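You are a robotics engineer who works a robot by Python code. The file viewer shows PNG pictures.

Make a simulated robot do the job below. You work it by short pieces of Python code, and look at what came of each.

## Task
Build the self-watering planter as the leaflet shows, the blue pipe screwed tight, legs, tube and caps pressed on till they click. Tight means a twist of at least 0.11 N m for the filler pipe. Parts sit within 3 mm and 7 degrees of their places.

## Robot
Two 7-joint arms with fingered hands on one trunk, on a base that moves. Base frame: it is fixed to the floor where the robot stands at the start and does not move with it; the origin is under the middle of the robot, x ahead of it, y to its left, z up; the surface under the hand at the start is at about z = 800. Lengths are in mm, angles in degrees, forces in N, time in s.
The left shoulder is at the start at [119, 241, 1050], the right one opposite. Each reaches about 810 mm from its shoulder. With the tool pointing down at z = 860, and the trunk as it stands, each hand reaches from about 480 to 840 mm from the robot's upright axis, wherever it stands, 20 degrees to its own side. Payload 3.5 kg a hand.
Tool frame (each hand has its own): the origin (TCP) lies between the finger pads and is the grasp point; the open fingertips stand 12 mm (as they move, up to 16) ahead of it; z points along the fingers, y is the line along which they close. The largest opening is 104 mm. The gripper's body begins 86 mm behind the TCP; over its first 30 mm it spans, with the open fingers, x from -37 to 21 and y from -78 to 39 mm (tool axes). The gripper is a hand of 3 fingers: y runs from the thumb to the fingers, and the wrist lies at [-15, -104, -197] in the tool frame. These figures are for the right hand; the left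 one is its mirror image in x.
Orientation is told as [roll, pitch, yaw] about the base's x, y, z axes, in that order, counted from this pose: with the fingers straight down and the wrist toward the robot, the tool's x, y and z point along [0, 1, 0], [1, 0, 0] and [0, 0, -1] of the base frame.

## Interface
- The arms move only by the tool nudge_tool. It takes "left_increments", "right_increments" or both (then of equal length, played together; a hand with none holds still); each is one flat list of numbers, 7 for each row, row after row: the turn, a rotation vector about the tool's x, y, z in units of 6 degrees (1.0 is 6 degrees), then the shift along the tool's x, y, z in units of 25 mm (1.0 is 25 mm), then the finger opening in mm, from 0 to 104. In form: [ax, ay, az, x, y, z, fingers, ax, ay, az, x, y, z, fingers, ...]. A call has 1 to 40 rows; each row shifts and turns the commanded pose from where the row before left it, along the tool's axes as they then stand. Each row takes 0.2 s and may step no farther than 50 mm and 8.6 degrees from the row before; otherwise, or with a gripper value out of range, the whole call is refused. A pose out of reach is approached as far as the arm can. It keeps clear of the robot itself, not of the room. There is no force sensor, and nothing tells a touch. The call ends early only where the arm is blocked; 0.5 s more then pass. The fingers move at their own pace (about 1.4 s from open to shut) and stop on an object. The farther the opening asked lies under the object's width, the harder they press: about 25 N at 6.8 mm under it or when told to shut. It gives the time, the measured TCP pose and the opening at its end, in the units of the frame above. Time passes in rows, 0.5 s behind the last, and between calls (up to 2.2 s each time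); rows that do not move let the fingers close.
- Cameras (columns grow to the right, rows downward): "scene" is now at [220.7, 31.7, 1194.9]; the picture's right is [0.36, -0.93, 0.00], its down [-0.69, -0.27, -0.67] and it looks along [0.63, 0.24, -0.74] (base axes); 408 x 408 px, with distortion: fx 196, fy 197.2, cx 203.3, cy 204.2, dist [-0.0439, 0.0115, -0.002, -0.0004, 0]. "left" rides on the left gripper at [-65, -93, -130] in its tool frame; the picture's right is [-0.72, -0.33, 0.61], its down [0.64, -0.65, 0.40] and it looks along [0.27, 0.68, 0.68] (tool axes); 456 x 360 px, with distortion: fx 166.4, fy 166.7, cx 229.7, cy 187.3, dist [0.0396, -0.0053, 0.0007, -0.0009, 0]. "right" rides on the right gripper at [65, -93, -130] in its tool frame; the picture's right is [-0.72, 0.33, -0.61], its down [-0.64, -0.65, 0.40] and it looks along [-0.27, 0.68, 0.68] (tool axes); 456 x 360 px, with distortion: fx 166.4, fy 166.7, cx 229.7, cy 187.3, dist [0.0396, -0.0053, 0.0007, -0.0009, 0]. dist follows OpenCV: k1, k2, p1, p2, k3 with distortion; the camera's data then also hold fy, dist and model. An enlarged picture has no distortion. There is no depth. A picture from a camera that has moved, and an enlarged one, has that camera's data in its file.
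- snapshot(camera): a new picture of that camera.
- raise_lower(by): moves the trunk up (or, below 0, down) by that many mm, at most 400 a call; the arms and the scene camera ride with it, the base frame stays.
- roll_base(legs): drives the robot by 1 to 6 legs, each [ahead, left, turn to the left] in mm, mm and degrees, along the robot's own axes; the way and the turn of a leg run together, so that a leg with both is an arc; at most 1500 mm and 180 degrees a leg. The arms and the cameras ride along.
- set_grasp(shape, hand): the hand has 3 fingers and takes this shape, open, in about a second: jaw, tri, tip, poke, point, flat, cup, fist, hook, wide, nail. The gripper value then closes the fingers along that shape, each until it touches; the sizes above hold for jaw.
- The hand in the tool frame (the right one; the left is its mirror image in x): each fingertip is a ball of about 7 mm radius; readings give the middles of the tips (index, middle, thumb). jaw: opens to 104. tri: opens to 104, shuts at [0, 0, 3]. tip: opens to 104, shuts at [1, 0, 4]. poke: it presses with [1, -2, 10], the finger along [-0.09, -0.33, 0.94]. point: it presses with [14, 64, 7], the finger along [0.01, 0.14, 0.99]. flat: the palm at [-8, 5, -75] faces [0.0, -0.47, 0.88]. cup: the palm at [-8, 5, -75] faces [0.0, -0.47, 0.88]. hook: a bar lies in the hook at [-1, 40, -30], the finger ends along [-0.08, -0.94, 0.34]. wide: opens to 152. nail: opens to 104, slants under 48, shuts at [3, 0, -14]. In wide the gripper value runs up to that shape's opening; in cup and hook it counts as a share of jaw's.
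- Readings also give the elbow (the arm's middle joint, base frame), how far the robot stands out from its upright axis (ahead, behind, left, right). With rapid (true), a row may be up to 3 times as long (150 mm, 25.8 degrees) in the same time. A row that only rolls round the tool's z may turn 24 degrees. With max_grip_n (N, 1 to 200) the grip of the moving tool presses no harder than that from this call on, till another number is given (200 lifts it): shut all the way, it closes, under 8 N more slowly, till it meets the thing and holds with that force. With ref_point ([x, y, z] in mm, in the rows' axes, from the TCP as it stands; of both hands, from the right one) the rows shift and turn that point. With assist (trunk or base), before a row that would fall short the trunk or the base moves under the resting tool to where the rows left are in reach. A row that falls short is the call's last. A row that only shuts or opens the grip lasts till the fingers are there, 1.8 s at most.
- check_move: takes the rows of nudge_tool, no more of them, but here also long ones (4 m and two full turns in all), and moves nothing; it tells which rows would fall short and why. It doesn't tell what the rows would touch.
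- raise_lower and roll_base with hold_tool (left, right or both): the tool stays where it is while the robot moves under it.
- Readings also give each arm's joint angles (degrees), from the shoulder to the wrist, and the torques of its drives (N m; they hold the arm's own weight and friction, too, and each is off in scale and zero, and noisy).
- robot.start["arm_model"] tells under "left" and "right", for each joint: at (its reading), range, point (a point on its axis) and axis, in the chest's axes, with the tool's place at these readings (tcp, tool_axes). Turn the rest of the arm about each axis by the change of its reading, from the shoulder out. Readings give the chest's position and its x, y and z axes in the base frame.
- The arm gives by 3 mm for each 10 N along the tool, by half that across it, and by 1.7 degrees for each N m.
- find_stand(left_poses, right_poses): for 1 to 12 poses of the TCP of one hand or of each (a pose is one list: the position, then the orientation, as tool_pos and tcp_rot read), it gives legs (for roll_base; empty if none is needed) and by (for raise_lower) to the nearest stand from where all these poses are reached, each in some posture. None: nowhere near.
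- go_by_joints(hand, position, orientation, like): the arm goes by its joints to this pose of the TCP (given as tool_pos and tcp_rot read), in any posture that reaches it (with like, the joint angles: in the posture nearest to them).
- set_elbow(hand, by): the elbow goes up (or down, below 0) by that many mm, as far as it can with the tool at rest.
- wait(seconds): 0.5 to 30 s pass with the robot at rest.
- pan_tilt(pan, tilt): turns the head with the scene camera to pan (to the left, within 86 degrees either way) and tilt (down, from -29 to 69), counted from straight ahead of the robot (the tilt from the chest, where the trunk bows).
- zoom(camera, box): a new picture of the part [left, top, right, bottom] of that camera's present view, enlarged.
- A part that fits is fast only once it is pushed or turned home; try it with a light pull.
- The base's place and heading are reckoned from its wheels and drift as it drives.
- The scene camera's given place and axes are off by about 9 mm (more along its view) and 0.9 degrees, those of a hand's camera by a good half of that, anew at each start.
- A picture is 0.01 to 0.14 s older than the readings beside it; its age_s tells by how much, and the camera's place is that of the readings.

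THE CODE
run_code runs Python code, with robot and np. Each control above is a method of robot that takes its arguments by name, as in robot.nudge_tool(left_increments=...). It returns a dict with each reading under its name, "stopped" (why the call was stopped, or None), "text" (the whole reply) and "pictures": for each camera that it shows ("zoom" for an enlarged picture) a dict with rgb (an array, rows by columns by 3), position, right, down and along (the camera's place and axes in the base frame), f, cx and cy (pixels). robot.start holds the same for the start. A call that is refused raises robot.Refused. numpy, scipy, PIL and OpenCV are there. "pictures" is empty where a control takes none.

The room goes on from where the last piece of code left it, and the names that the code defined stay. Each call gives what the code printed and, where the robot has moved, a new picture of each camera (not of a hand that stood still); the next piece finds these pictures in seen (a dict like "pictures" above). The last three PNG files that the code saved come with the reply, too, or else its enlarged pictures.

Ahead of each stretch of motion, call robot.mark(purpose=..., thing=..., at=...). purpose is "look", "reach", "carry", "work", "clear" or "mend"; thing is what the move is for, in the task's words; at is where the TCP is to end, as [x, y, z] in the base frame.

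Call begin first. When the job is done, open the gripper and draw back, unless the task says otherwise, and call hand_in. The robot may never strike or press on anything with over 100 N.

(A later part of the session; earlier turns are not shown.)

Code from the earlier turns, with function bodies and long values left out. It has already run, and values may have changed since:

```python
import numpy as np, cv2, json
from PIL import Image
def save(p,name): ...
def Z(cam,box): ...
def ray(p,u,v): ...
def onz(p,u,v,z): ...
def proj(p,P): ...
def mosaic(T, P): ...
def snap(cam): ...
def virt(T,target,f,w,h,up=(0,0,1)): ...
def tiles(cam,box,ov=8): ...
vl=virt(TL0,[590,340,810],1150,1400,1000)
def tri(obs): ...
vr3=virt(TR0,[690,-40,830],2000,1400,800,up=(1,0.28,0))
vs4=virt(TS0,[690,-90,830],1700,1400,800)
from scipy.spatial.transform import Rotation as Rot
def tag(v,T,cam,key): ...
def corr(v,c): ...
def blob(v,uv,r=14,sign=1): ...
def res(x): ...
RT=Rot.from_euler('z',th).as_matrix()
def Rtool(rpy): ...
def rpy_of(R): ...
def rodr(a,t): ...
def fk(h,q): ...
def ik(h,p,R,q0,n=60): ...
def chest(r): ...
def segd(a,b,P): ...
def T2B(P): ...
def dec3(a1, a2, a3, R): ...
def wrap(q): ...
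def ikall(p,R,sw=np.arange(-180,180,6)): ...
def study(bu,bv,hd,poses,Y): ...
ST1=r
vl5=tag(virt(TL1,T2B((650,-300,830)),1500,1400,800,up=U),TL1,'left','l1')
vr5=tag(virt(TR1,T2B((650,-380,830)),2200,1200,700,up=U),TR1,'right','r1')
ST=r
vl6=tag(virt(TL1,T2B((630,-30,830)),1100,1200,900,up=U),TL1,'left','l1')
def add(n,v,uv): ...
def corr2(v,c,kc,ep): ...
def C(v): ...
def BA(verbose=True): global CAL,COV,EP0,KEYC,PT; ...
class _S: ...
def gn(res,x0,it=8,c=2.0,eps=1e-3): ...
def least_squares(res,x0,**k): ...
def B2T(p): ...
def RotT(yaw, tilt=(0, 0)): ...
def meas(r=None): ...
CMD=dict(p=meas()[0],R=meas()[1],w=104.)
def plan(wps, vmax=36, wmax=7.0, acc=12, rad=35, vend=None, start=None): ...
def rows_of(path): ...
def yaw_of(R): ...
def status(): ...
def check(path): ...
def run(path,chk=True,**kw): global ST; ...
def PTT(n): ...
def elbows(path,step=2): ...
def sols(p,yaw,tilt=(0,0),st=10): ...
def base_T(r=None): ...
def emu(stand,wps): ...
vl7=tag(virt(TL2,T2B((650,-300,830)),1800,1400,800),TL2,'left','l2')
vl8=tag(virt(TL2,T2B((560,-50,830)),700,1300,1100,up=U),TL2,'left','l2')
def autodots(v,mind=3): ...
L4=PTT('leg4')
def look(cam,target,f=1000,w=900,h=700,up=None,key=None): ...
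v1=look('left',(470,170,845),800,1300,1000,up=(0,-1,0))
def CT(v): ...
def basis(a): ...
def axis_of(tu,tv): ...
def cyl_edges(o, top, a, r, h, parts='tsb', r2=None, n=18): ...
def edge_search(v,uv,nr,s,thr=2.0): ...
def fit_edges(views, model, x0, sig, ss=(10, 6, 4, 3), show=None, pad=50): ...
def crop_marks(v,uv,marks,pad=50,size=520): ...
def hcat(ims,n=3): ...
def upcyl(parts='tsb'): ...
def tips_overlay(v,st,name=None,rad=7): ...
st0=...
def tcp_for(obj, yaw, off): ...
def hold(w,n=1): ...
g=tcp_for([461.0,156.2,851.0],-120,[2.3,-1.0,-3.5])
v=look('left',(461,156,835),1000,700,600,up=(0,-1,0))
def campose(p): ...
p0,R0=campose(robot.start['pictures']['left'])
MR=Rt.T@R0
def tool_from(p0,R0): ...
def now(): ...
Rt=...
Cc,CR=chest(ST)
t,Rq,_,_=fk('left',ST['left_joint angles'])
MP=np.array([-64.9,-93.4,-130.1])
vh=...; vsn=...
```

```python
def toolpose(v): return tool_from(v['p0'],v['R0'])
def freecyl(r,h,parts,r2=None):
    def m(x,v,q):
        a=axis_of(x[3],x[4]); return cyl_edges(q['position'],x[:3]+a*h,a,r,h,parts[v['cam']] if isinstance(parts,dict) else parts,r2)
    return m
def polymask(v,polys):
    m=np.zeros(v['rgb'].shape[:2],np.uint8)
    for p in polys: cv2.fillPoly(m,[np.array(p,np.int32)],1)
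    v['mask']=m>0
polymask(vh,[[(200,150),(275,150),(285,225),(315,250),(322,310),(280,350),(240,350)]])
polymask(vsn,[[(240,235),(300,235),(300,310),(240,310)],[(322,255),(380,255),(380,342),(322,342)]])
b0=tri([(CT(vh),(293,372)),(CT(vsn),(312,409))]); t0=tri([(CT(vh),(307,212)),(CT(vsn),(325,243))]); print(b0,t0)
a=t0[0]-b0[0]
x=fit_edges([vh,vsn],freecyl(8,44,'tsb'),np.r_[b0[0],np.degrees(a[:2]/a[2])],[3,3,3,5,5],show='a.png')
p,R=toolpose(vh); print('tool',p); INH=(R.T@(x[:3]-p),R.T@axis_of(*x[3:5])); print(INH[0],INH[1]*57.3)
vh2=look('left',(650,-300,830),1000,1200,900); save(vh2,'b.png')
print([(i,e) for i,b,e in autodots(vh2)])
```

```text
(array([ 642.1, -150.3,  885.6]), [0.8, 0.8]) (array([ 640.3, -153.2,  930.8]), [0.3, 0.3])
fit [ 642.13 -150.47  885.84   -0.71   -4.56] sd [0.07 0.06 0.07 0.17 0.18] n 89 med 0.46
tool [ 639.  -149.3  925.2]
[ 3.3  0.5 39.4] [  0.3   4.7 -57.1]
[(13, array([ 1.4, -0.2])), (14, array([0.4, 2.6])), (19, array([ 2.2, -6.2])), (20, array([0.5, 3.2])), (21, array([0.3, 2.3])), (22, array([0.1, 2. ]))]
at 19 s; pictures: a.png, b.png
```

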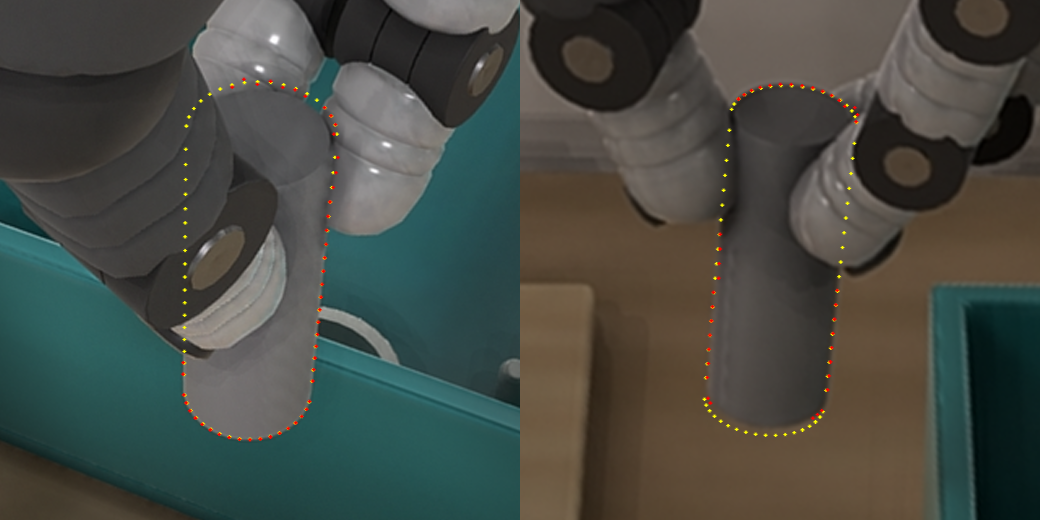

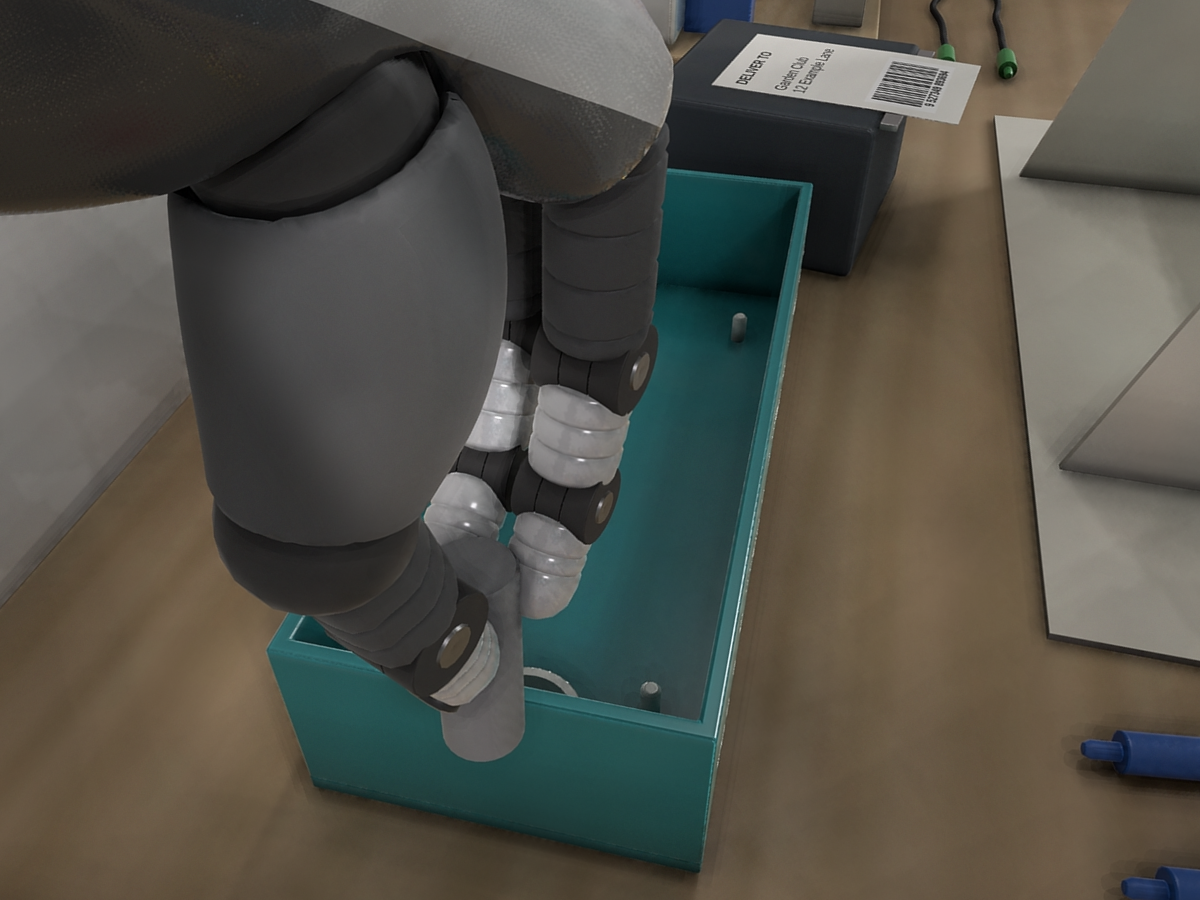

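```python
import inspect
for n,uv in dict(pegFL=(650,688),pegFR=(739,316),trBL=(266,650),trFR=(813,184),trFLb=(698,871)).items(): add(n,vh2,uv)
vs7=look('scene',(620,-200,850),1500,1300,800); 
for i,b,e in autodots(vs7): add('d%d'%i,vs7,b)
print([(i,e) for i,b,e in autodots(vs7)][::4])
BA(False)
def TRm(x):
    Rz=rodr(np.array([0,0,1.]),np.radians(x[2])); return Rz,np.array([x[0],x[1],0])
def seg(a,b,n=14,lo=.06,hi=.94):
    a=np.array(a,float); b=np.array(b,float); s=np.linspace(lo,hi,n)[:,None]; return a+s*(b-a),np.tile((b-a)/np.linalg.norm(b-a),(n,1))
def rect(hu,hv,z):
    c=[(-hu,-hv,z),(-hu,hv,z),(hu,hv,z),(hu,-hv,z)]; return [seg(c[i],c[(i+1)%4],20 if i%2==0 else 10) for i in range(4)]  # front,left,back,right
def circ(c,r,n=24):
    t=np.linspace(0,2*np.pi,n,endpoint=False); return np.array(c)+r*np.c_[np.cos(t),np.sin(t),0*t],np.c_[-np.sin(t),np.cos(t),0*t]
def trough_model(x,v,q):
    # cu cv ang | hu hv rim wall | pu pv pegtop floor | ringv ringtop ro ri
    Rz,c=TRm(x); o=Rz.T@(q['position']-c); hu,hv,zr,wl,pu,pv,zp,zf,rv,rz,ro,ri=x[3:15]; E=[]
    out=rect(hu,hv,zr-.3); inn=rect(hu-wl,hv-wl,zr-.3)
    E+=[out[2],out[3],inn[0],inn[1]]
    for su,sv,nm in((1,1,'BL'),(1,-1,'BR'),(-1,1,'FL'),(-1,-1,'FR')):
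        if nm in v.get('pegs',''): E.append(cyl_edges(o,np.array([su*pu,sv*pv,zp-1]),np.array([0,0,1.]),3,zp-1-zf,'sb' if su>0 or nm=='FR' else 's',n=6))
    if v.get('ring'): E+=[circ((0,rv,rz),ro),circ((0,rv,rz),ri)]
    P=np.vstack([e[0] for e in E]); Tn=np.vstack([e[1] for e in E]); return P@Rz.T+c,Tn@Rz.T
vl5.update(pegs='BL BR',ring=1); vr5.update(pegs='BR'); vs4.update(pegs='BL BR'); vl7.update(pegs='BR'); vh2.update(pegs='FR'); vr3.update(pegs='BL BR',ring=1); vl6.update(pegs='BL',ring=1)
polymask(vh2,[[(0,0),(670,0),(665,400),(590,620),(530,765),(440,765),(290,620),(0,600)]]); polymask(vl7,[[(0,0),(265,0),(265,800),(0,800)]]); polymask(vr5,[[(0,0),(360,0),(360,700),(0,700)]])
pc=np.mean([PTT('peg'+k) for k in('BL','BR','FL','FR')],0); print(pc,[PTT('peg'+k) for k in('BL','BR','FL','FR')],PTT('ring'),PTT('trBL'),PTT('trFLb'))
TR=fit_edges([vl5,vr5,vs4,vl7,vh2,vr3],trough_model,[pc[0],pc[1],-1.2,54,139.5,862,4,33,97.5,818,806,116,816,19,16],[2,2,.5,2,2,2,1,1,1,.5,2,2,3,2,2],ss=(8,5,3,3),show='a.png',pad=10)
```

```text
[(0, array([-0. ,  0.1])), (4, array([-0., -0.])), (8, array([-0. , -0.1])), (12, array([0.1, 0. ])), (16, array([0.1, 0.1]))]
rms 0.4620546588844522 ep [ 0.58  0.63 -0.47]
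scene [-0.99 -5.59  4.88  0.32  0.21 -0.29] [0.78 1.73 1.74 0.1  0.08 0.07]
left [-1.63 -0.27  0.49 -0.35  0.13  0.04] [1.42 1.03 1.58 0.07 0.08 0.06]
right [-1.92 -0.13  1.53  0.2   0.04  0.7 ] [1.65 1.39 1.69 0.13 0.13 0.1 ]
l0 [ 0.11 -0.16  0.05  0.04  0.02 -0.01]
l1 [-0.14  0.07 -0.07  0.   -0.03 -0.02]
l2 [ 0.18  0.23 -0.04 -0.05  0.08  0.05]
l_11.9 [-0.02 -0.08 -0.09 -0.   -0.02  0.  ]
l_19.4 [-0.14 -0.05  0.15 -0.   -0.04 -0.01]
r0 [-0.04 -0.06 -0.14  0.02 -0.04  0.03]
r1 [ 0.02  0.06  0.14 -0.01  0.04 -0.02]
s0 [-0.07  0.04  0.02 -0.   -0.04 -0.  ]
s1 [ 0.04 -0.01 -0.01  0.    0.   -0.  ]
s_11.9 [ 0.05 -0.03  0.03 -0.    0.03  0.01]
s_19.4 [-0.02 -0.02 -0.04 -0.    0.02 -0.  ]
[ 650.2 -313.7  818. ] [array([ 685.1, -216.8,  818. ]), array([ 681.3, -412.1,  817.9]), array([ 619.2, -215.3,  818. ]), array([ 615.4, -410.5,  818. ])] [ 653.4 -198.5  815.3] [ 706.9 -175.4  861.7] [ 598.5 -173.7  800.8]
fit [ 649.96 -313.93   -1.05   54.38  139.53  862.14    4.51   33.07   97.94  818.    806.71  116.35  816.1    18.38   15.8 ] sd [0.05 0.05 0.02 0.08 0.08 0.07 0.13 0.06 0.04 0.5  0.12 0.08 0.18 0.07 0.06] n 504 med 0.44
at 19 s; pictures: a.png
```

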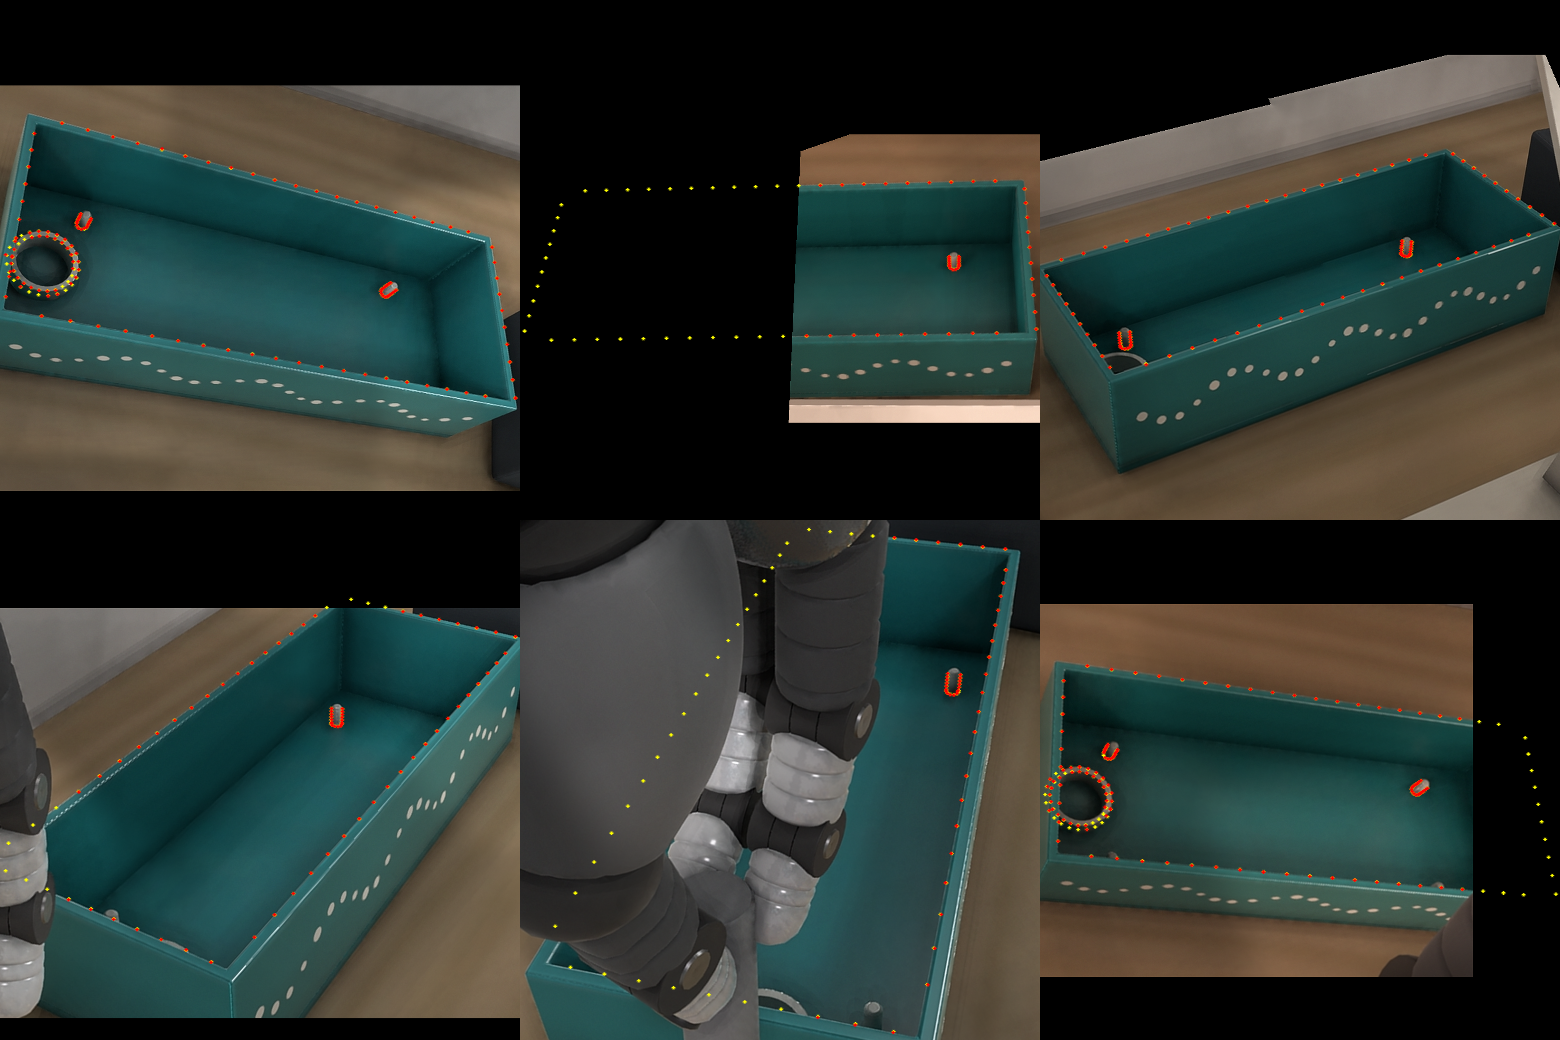

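```python
def TP(u,v,z):
    Rz,c=TRm(TR); return Rz@np.array([u,v,z],float)+c
def upright(yaw,ax):   # tool orientation of this yaw that makes the in-hand axis vertical
    R=RotT(yaw); a=R@ax; w=np.cross(a,[0,0,1.]); return Rot.from_rotvec(w/max(np.linalg.norm(w),1e-9)*np.arcsin(np.linalg.norm(w))).as_matrix()@R
x=fit_edges([vh,vsn],freecyl(8,44,'tsb'),x,[3,3,3,5,5])
p,R=toolpose(vh); INH=(R.T@(x[:3]-p),R.T@axis_of(*x[3:5])); print(INH[0],INH[1]*57.3)
x1=fit_edges([vh],freecyl(8,44,'tsb'),x,[3,3,3,5,5]); print(R.T@(x1[:3]-p))
print(toolpose(v1)[0]-[L4[0],L4[1],900],toolpose(v)[0]-g,p-CMD['p'])
peg=TP(33,-98,818); Rg=upright(-104,INH[1])
hov=tcp_for(peg+[0,0,24],Rg,INH[0])
pa=plan([([hov[0]-8,hov[1]+10,925],Rg,None),(hov,Rg,None)],rad=22,vend=6); run(pa); now()
vh=look('left',peg+[0,0,25],1000,800,800); save(vh,'a.png')
```

```text
fit [ 642.68 -150.32  887.16   -1.76   -2.17] sd [0.07 0.06 0.08 0.15 0.18] n 96 med 0.47
[ 3.8  0.2 38.1] [ -1.3   2.6 -57.2]
fit [ 642.3  -149.63  888.6    -1.88   -0.75] sd [0.29 0.65 1.23 0.24 0.77] n 49 med 0.14
[ 3.3 -0.4 36.6]
[-0.1 -0.6 -0.6] [ 1.2 -0.6  0.9] [-1.   0.7  0.2]
t 22.2 tcp [ 677.7 -409.9  878.9] yaw -104.0 err [-1.   0.1 -1.2] [ 0.2 -0.   0. ] w 9.1 elbow [ 566.1  -76.7 1033.4] stopped None
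  q [98.8, 38.5, -68.9, 54.7, 103.6, -71.9, -44.7] tq [11.03, -0.61, 6.42, 1.3, 0.54, 0.59, 0.14] tips [[-5.7, 10.2, 3.3], [11.8, 9.7, 1.9], [0.5, -10.8, 2.2]] chest [125.6, -129.7, 1057.5] [40.4, -82.8, -30.8]
now [ 678.54 -411.93  879.5 ] err [-0.21 -1.99 -0.61] [ 0.13  0.08 -0.01]
at 22 s; pictures: scene, left, a.png
```

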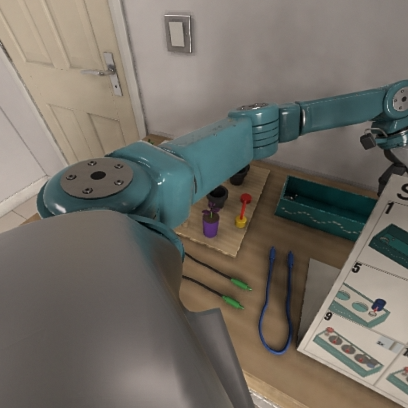

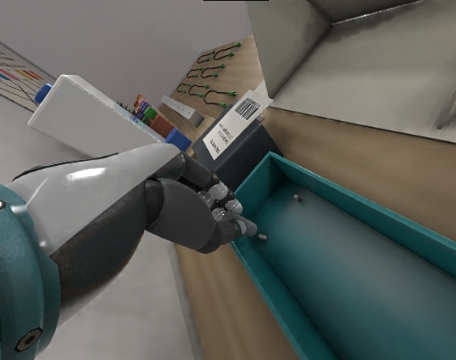

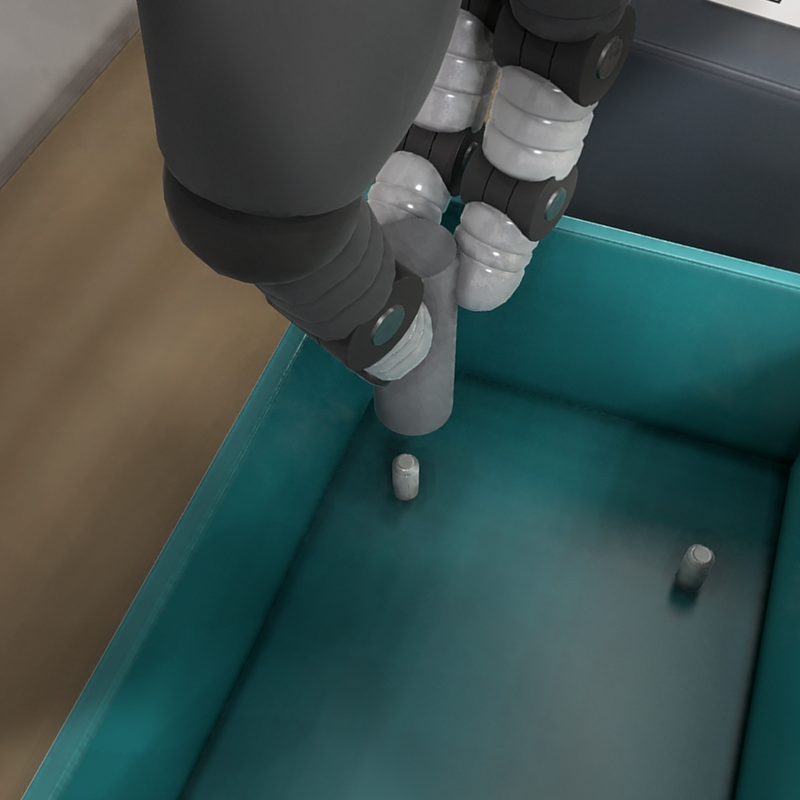

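```python
def trough_loc_model(pegs,ring=False,rim=True):
    def m(y,v,q):
        x=TR.copy(); x[0]+=y[0]; x[1]+=y[1]; x[2]+=y[3]; Rz,c=TRm(x); c=c+[0,0,y[2]]; hu,hv,zr,wl,pu,pv,zp,zf,rv,rz,ro,ri=x[3:15]; E=[]
        o0=TRm(TR)[0].T@(q['position']-TRm(TR)[1]); o=Rz.T@(q['position']-c)
        out=rect(hu,hv,zr-.3); inn=rect(hu-wl,hv-wl,zr-.3); side=[-o0[0]-hu,o0[1]-hv,o0[0]-hu,-o0[1]-hv]
        if rim:
            for i in range(4):
                e=out[i] if side[i]<-2 else inn[i]; P,Tn=seg(e[0][0],e[0][-1],60 if i%2==0 else 24,-.03,1.03); E.append((P,Tn))
        for su,sv,nm in((1,1,'BL'),(1,-1,'BR'),(-1,1,'FL'),(-1,-1,'FR')):
            if nm in pegs: E.append(cyl_edges(o,np.array([su*pu,sv*pv,zp-1]),np.array([0,0,1.]),3,zp-1-zf,'sb',n=8))
        if ring: E+=[circ((0,rv,rz),ro),circ((0,rv,rz),ri)]
        P=np.vstack([e[0] for e in E]); Tn=np.vstack([e[1] for e in E]); return P@Rz.T+c,Tn@Rz.T
    return m
def handmask(v,tool,tips,extra=()):
    q=CT(v); p,R=tool; m=np.zeros(v['rgb'].shape[:2],np.uint8); i_,m_,t_=[np.array(t,float) for t in tips]
    k=np.clip((-t_[1]-10)/50,0,1)
    chains=[[(t_,7.8),(t_+[0,-12+8*k,-17],10.5),(t_+[-2,-22+22*k,-45],13.5),(np.array([-3,-38,-85]),22)]]
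    for f in(i_,m_): chains.append([(f,7.5),(f+[0,8-6*k,-9],9),(f+[0,17-17*k,-30],10),(np.array([f[0],32,-70]),11),(np.array([f[0],20,-90]),16)])
    for ch in chains+list(extra):
        for (a,ra),(b,rb) in zip(ch[:-1],ch[1:]):
            for s in np.linspace(0,1,12):
                c=p+R@(np.array(a)*(1-s)+np.array(b)*s); d=(c-q['position'])@q['along']
                if d>20: cv2.circle(m,tuple(int(z) for z in proj(q,c)),int(v['f']*(ra*(1-s)+rb*s)/d),1,-1)
    return m>0
def show_full(v,model,x,name):
    q=CT(v); uv=proj(q,model(x,v,q)[0]); im=v['rgb'].copy()
    if v.get('mask') is not None: im[v['mask']]=(im[v['mask']]*.7+np.array([0,0,70])).astype(np.uint8)
    for p in uv:
        if np.abs(p).max()<5000: cv2.circle(im,tuple(int(z) for z in np.round(p*8)),10,(255,255,0),-1,cv2.LINE_AA,3)
    if name: Image.fromarray(im).save(name)
    return im
tl=toolpose(vh); vh['mask']=handmask(vh,tl,ST['left_fingertips'],[[(INH[0],9),(INH[0]+INH[1]*44,9)]])
md=trough_loc_model('BR FR'); y=fit_edges([vh],md,np.zeros(4),[2,2,2,.2]); show_full(vh,md,y,'b.png')
polymask(vh,[[(320,150),(398,150),(400,262),(428,280),(436,350),(400,385),(360,390)]])
a=tl[1]@INH[1]; xl=fit_edges([vh],freecyl(8,44,'tsb'),np.r_[tl[0]+tl[1]@INH[0],np.degrees(a[:2]/a[2])],[2,2,2,3,3],ss=(5,3,3),show='a.png')
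print('in hand',tl[1].T@(xl[:3]-tl[0]),'leg-peg',xl[:3]-peg-y[:3])
```

```text
fit [ 1.41 -1.59  0.48 -0.34] sd [0.09 0.11 0.12 0.05] n 78 med 0.29
fit [ 680.09 -413.54  842.7     0.7     1.09] sd [0.21 0.66 1.14 0.22 0.72] n 47 med 0.17
in hand [ 2.8 -0.4 36.8] leg-peg [-2.5  0.6 24.2]
at 22 s; pictures: b.png, a.png
```

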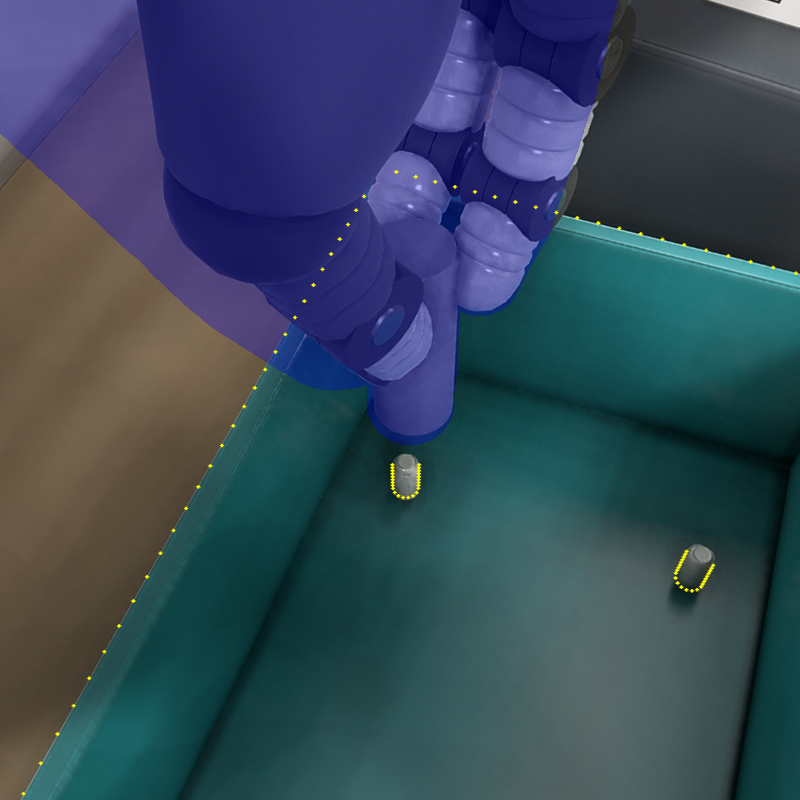

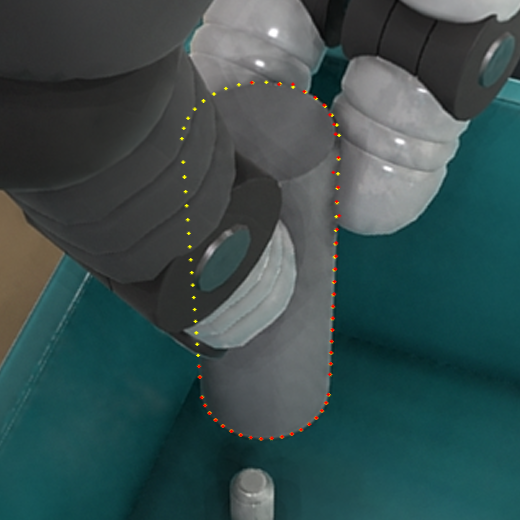

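```python
def shifted(v,y,at):   # correct the view's camera so that the trough appears at its model place
    x=TR.copy(); x[0]+=y[0]; x[1]+=y[1]; x[2]+=y[3]; Rz,c=TRm(x); R0,c0=TRm(TR)
    d=Rz@(R0.T@(np.array(at)-c0))+c+[0,0,y[2]]-at
    v['p0raw']=v.get('p0raw',v['p0']); v['p0']=v['p0']-T2B(d); return d
vr_=look('right',peg+[0,-5,25],2000,700,600); 
vr_['mask']=handmask(vr_,tl,ST['left_fingertips'],[[(INH[0],9),(INH[0]+INH[1]*44,9)]])
md=trough_loc_model('BR'); y2=fit_edges([vr_],md,np.zeros(4),[2,2,1,.1]); show_full(vr_,md,y2,'b.png')
print(shifted(vh,y,peg),shifted(vr_,y2,peg))
vr_['mask']=handmask(vr_,tl,ST['left_fingertips'])
xl=fit_edges([vh,vr_],freecyl(8,44,{'left':'tsb','right':'sb'}),np.r_[peg+[-1.5,-.2,22.7],0,0],[2,2,2,3,3],ss=(5,3,3),show='a.png')
tl=toolpose(vh); print('in hand',tl[1].T@(xl[:3]-tl[0]),'leg-peg',xl[:3]-peg,'tool-cmd',tl[0]-CMD['p'])
```

```text
fit [-0.39  0.48 -0.94  0.01] sd [0.27 0.05 0.38 0.05] n 85 med 0.27
[ 0.8 -1.8  0.5] [-0.4  0.5 -0.9]
fit [ 679.62 -412.49  840.97    0.43   -0.08] sd [0.06 0.07 0.12 0.17 0.24] n 81 med 0.41
in hand [ 3.3  0.2 38. ] leg-peg [-1.5  0.  23. ] tool-cmd [-1.  -0.2 -1.1]
at 22 s; pictures: b.png, a.png
```

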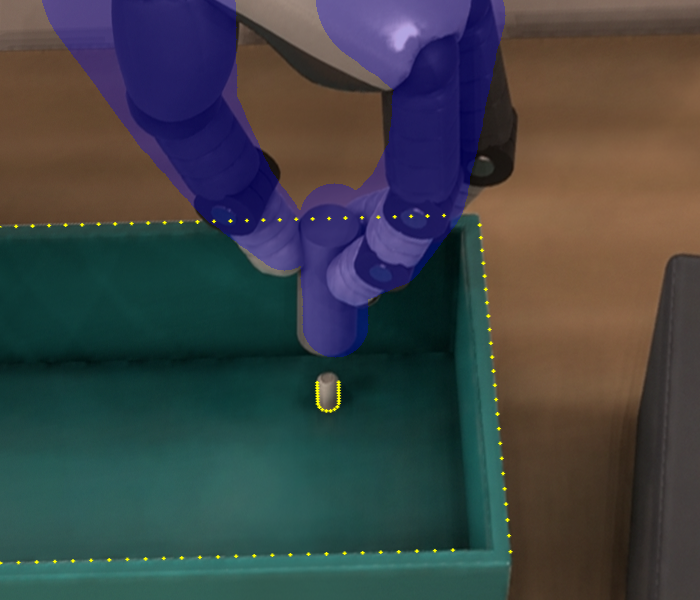

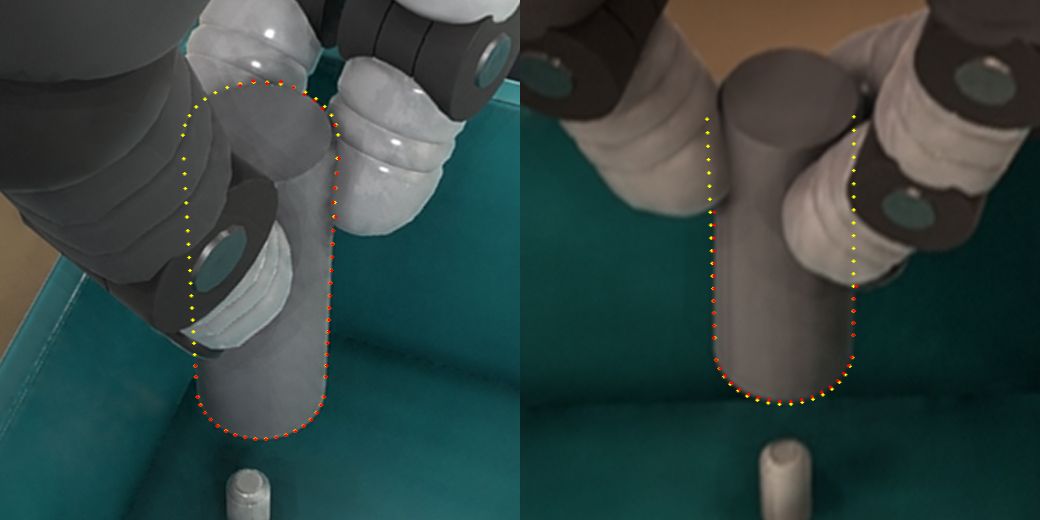

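```python
polymask(vr_,[[(240,215),(302,215),(302,275),(240,275)],[(325,245),(362,222),(400,222),(400,308),(325,308)]])
xl=fit_edges([vh,vr_],freecyl(8,44,'tsb'),xl+[0,0,0,0,-1.5],[2,2,2,3,3],ss=(5,3,3))
def corrected(xpart,goal):
    # new commanded pose that brings the measured foot (pos+tilt) upright to goal
    a=axis_of(*xpart[3:5]); w=np.cross(a,[0,0,1.]); D=Rot.from_rotvec(w).as_matrix()
    return np.array(goal,float)+D@(CMD['p']-xpart[:3]),D@CMD['R']
robot.mark(purpose='work',thing='leg',at=list(T2B(peg+[0,0,26])))
p1,R1=corrected(xl,peg+[0,0,5])
run(plan([(p1,R1,None),(p1-[0,0,10],None,None)],vmax=7,acc=7,vend=3,rad=3))
def legcheck(peg,cams=('left','right'),name='a.png',z=0):
    vs_=[look(c,peg+[0,0,12+z],1200 if c=='left' else 2800,600,600) for c in cams]
    Image.fromarray(np.hstack([v['rgb'] for v in vs_])).save(name); return vs_
vv=legcheck(peg)
```

```text
fit [ 679.7  -412.4   840.86    0.17   -1.25] sd [0.07 0.06 0.1  0.15 0.2 ] n 90 med 0.50
t 23.8 tcp [ 680.7 -408.2  855.1] yaw -104.0 err [0.6 1.  2.9] [-0.2 -0.1  0. ] w 9.1 elbow [ 566.1  -71.6 1013. ] stopped None
  q [95.1, 39.7, -67.7, 56.1, 103.8, -68.7, -46.8] tq [8.15, -0.3, 3.9, 1.02, -0.02, 0.02, 0.09] tips [[-5.7, 10.2, 3.3], [11.8, 9.7, 1.9], [0.5, -10.8, 2.2]] chest [125.1, -129.6, 1057.7] [40.4, -82.8, -30.8]
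at 24 s; pictures: scene, left, a.png
```

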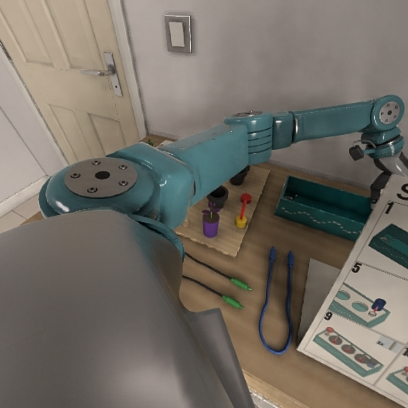

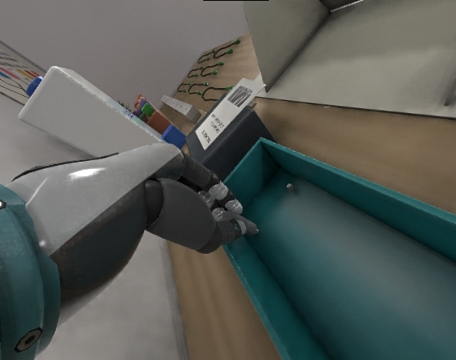

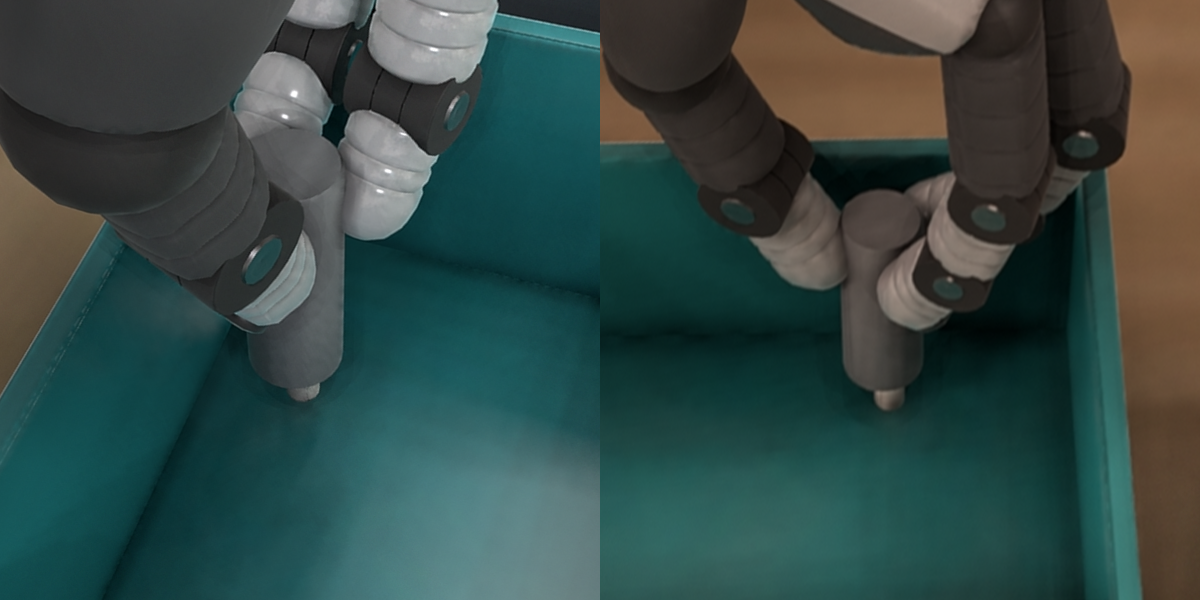

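```python
def measure_leg(peg,pegs,cams=('left','right'),x0=None,name='a.png',parts='sb',r=8,h=44,inh=None):
    inh=inh or INH; V_=[]; tl=None
    for c in cams:
        v=look(c,peg+[0,0,20],{'left':900,'right':1900,'scene':1900}[c],900,800)
        if tl is None: tl=toolpose(v)
        v['mask']=handmask(v,tl,ST['left_fingertips'],[[(inh[0]-[0,0,3],r+2),(inh[0]+inh[1]*h,r+1)]])
        y=fit_edges([v],trough_loc_model(pegs[c]),np.zeros(4),[1.5,1.5,1.2,.1],ss=(12,7,4,3)); d=shifted(v,y,peg)
        if c=='left': tl=toolpose(v)
        v['mask']=handmask(v,tl,ST['left_fingertips']); V_.append(v)
    a=tl[1]@inh[1]; x0=np.r_[tl[0]+tl[1]@inh[0],np.degrees(a[:2]/a[2])] if x0 is None else x0
    x=fit_edges(V_,freecyl(r,h,parts),x0,[1,1,1,1.5,1.5],ss=(7,4,3),show=name)
    print('in hand',tl[1].T@(x[:3]-tl[0]),'foot-target',x[:3]-peg,'tilt',x[3:5],'tool-cmd',tl[0]-CMD['p'])
    return x,V_
INH=(np.array([3.3,.2,38.1]),Rg.T@axis_of(.2,-1.25))
xl,V_=measure_leg(peg,{'left':'BR FR','right':'BR'})
```

```text
fit [ 1.45 -0.1   0.49 -0.28] sd [0.12 0.24 0.17 0.09] n 52 med 0.23
fit [-0.14  1.2   0.01  0.06] sd [0.29 0.08 0.41 0.06] n 71 med 0.33
fit [ 682.2  -411.19  818.04    0.71    0.26] sd [0.09 0.1  0.15 0.35 0.49] n 64 med 0.41
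in hand [ 3.3  0.3 37.5] foot-target [1.  1.3 0. ] tilt [0.7 0.3] tool-cmd [0.  1.4 3.3]
at 24 s; pictures: a.png
```

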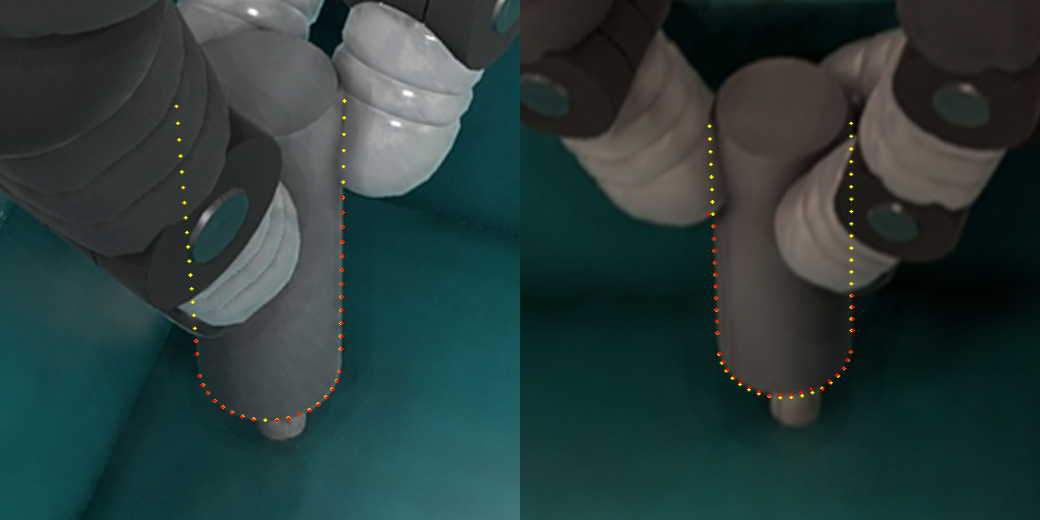

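```python
robot.mark(purpose='mend',thing='leg',at=list(T2B(CMD['p']+[-1,-1.3,0])))
p=CMD['p']; R=CMD['R']; w=CMD['w']
run([(p+[-.3,-.4,3.2],R,w),(p+[-1.0,-1.3,3.4],R,w),(p+[-1.0,-1.4,3.2],R,w),(p+[-1.0,-1.4,1.5],R,w)])
xl,V_=measure_leg(peg,{'left':'BR FR','right':'BR'})
```

```text
t 24.8 tcp [ 679.6 -410.1  854.4] yaw -103.9 err [0.5 0.5 0.7] [ 0.1 -0.   0.1] w 9.1 elbow [ 566.7  -71.4 1016.3] stopped None
  q [95.0, 39.5, -67.7, 56.2, 103.4, -68.7, -46.5] tq [10.83, -0.28, 6.98, 1.0, 0.75, 0.51, 0.06] tips [[-7.1, 8.6, 3.5], [11.8, 9.7, 1.9], [0.5, -10.8, 2.2]] chest [125.8, -129.7, 1057.4] [40.4, -82.8, -30.8]
fit [ 1.68 -0.49  0.27 -0.25] sd [0.13 0.24 0.16 0.09] n 52 med 0.34
fit [-0.11 -0.25  0.66  0.05] sd [0.3  0.08 0.43 0.06] n 67 med 0.38
fit [ 681.06 -412.45  815.34    0.34    0.04] sd [0.09 0.1  0.16 0.38 0.46] n 63 med 0.30
in hand [ 3.4  0.4 38.3] foot-target [-0.1  0.1 -2.7] tilt [0.3 0. ] tool-cmd [-0.1  1.7 -0.1]
at 25 s; pictures: scene, a.png
```

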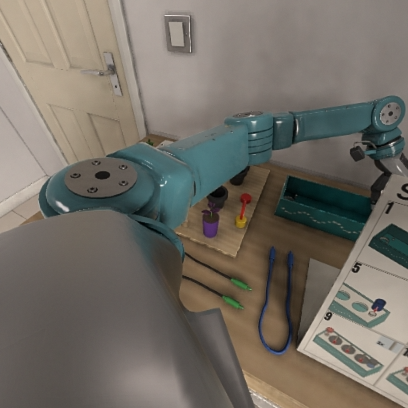

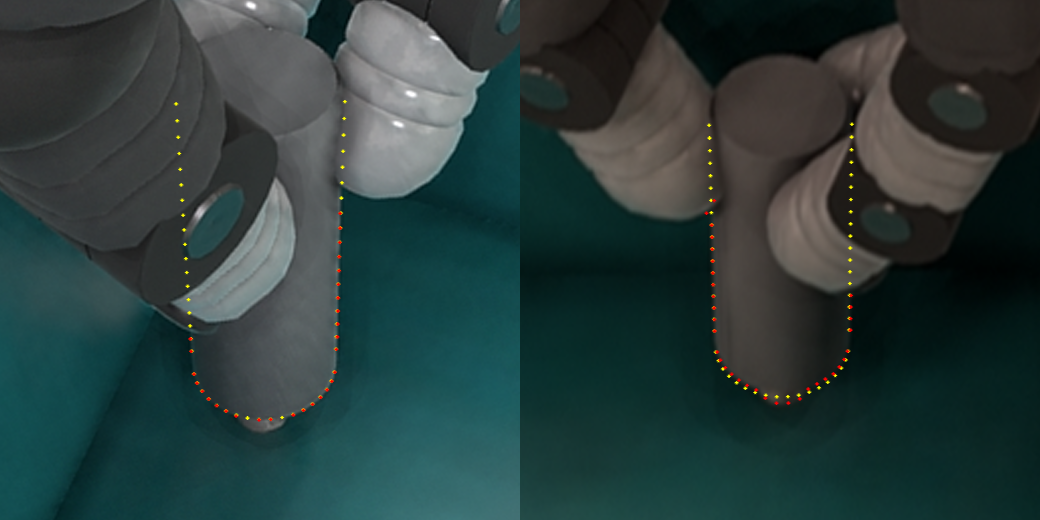

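```python
def force(ref,r=None):
    r=r or ST; t,Rq,pts,axs=fk('left',r['left_joint angles']); J=np.cross(axs,t-pts)/1000
    d=np.array(r['left_joint torques'])-np.array(ref['left_joint torques']); w=1/np.array([.35,.3,.3,.25,.1,.1,.06])
    F=-np.linalg.lstsq(J*w[:,None],d*w,rcond=None)[0]; return B2T(chest(r)[1]@F)
REF=ST
robot.mark(purpose='work',thing='leg',at=list(T2B(CMD['p']-[0,0,9])))
def vert(dz,step=3.,w=None,dwell=0):
    n=max(1,int(np.ceil(abs(dz)/step))); p=CMD['p']; w=CMD['w'] if w is None else w
    return [(p+[0,0,dz*(i+1)/n],CMD['R'],w) for i in range(n)]+[(p+[0,0,dz],CMD['R'],w)]*dwell
run(vert(-14,2.8)); print('F',force(REF))
xl,V_=measure_leg(peg,{'left':'BR FR','right':'BR'})
```

```text
t 26.3 tcp [ 679.4 -408.9  845.1] yaw -104.0 err [0.3 1.7 5.4] [-0.4 -0.1  0.1] w 9.2 elbow [ 565.7  -70.3 1009.3] stopped None
  q [93.5, 39.7, -67.3, 56.5, 103.3, -67.4, -47.3] tq [8.46, -0.87, 4.22, 1.0, 0.32, -0.14, 0.05] tips [[-7.1, 8.6, 3.5], [11.8, 9.7, 1.9], [0.5, -10.8, 2.2]] chest [125.2, -129.5, 1057.6] [40.4, -82.8, -30.8]
F [ 1.2 -0.5  5.3]
fit [ 0.77 -0.4   1.08 -0.02] sd [0.1  0.19 0.13 0.07] n 49 med 0.12
fit [-0.52  0.1   0.18  0.06] sd [0.29 0.08 0.41 0.06] n 65 med 0.31
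fit [ 681.09 -412.4   806.87   -0.09    0.63] sd [0.08 0.09 0.14 0.38 0.5 ] n 61 med 0.10
in hand [ 3.3 -0.3 36.9] foot-target [ -0.1   0.1 -11.1] tilt [-0.1  0.6] tool-cmd [-0.3  1.2  4. ]
at 26 s; pictures: scene, left, a.png
```

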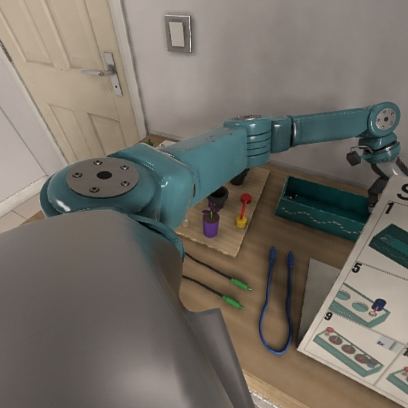

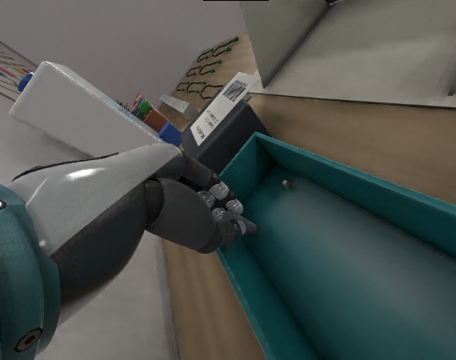

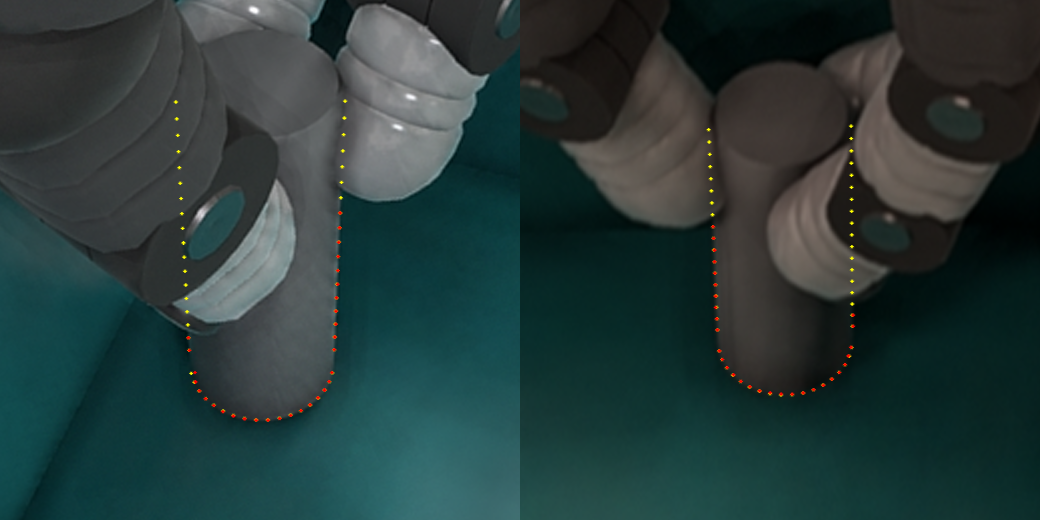

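```python
run(vert(-7,2.4)); print('F',force(REF))
xl,V_=measure_leg(peg,{'left':'BR FR','right':'BR'})
```

```text
t 27.4 tcp [ 679.9 -411.   844.2] yaw -104.1 err [ 0.8 -0.4 11.5] [-1.1 -0.4 -0. ] w 10.3 elbow [ 565.7  -68.8 1006.9] stopped None
  q [93.0, 39.9, -66.9, 56.9, 103.3, -66.8, -47.6] tq [4.72, -1.56, -0.2, 0.71, -0.44, -0.81, 0.12] tips [[-6.0, 8.8, 2.2], [11.4, 10.1, 3.7], [0.5, -10.8, 2.2]] chest [122.3, -128.5, 1057.8] [40.4, -82.8, -30.8]
F [ 2.  -0.2 13.9]
fit [ 1.59 -1.2  -0.73 -0.33] sd [0.15 0.26 0.17 0.11] n 49 med 0.35
fit [-1.36 -1.09 -2.54  0.01] sd [0.31 0.09 0.44 0.06] n 63 med 0.34
fit [ 681.26 -412.36  806.36   -0.16    0.5 ] sd [0.09 0.1  0.14 0.38 0.51] n 63 med 0.27
in hand [ 3.5 -0.5 37. ] foot-target [  0.1   0.2 -11.6] tilt [-0.2  0.5] tool-cmd [-0.5  1.5 10.6]
at 27 s; pictures: scene, a.png
```

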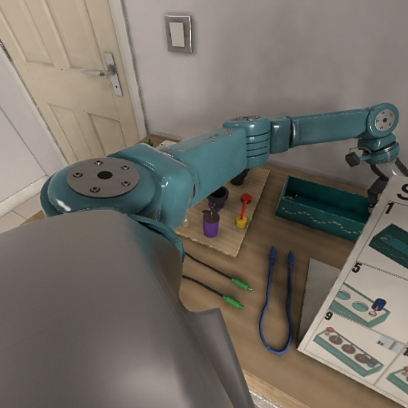

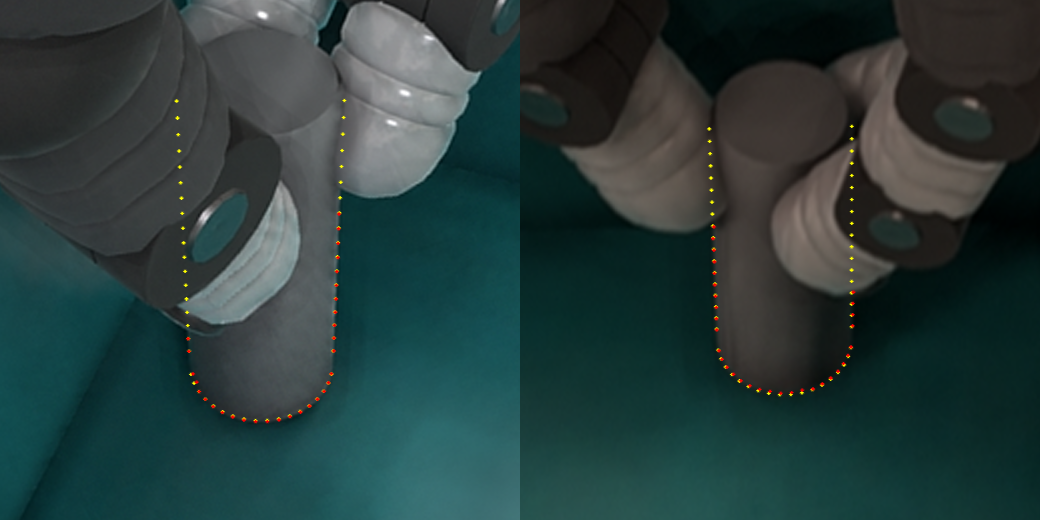

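```python
run(vert(15,3.8)); print('F',force(REF))
xl,V_=measure_leg(peg,{'left':'BR FR','right':'BR'})
```

```text
t 28.7 tcp [ 677.9 -409.6  845.6] yaw -104.0 err [-1.2  1.  -2.1] [-0.1 -0.1  0. ] w 8.5 elbow [ 566.2  -71.1 1008.1] stopped None
  q [93.6, 39.9, -67.0, 57.2, 102.8, -68.0, -46.5] tq [13.97, 0.26, 9.98, 1.43, 1.53, 0.81, 0.21] tips [[-4.9, 10.6, 3.1], [11.6, 10.5, 4.1], [0.5, -10.8, 2.2]] chest [125.0, -130.4, 1056.6] [40.4, -82.8, -30.8]
F [ 0.6 -1.1 -7.3]
fit [ 0.85  1.44 -0.4  -0.49] sd [0.14 0.25 0.16 0.11] n 51 med 0.35
fit [-0.46  1.64 -1.57 -0.01] sd [0.3  0.08 0.42 0.06] n 63 med 0.32
fit [ 681.62 -412.38  805.81   -0.26   -0.03] sd [0.09 0.1  0.15 0.35 0.5 ] n 65 med 0.41
in hand [ 4.7  0.6 39.2] foot-target [  0.5   0.1 -12.2] tilt [-0.3 -0. ] tool-cmd [-0.8  2.2 -2.7]
at 29 s; pictures: scene, a.png
```

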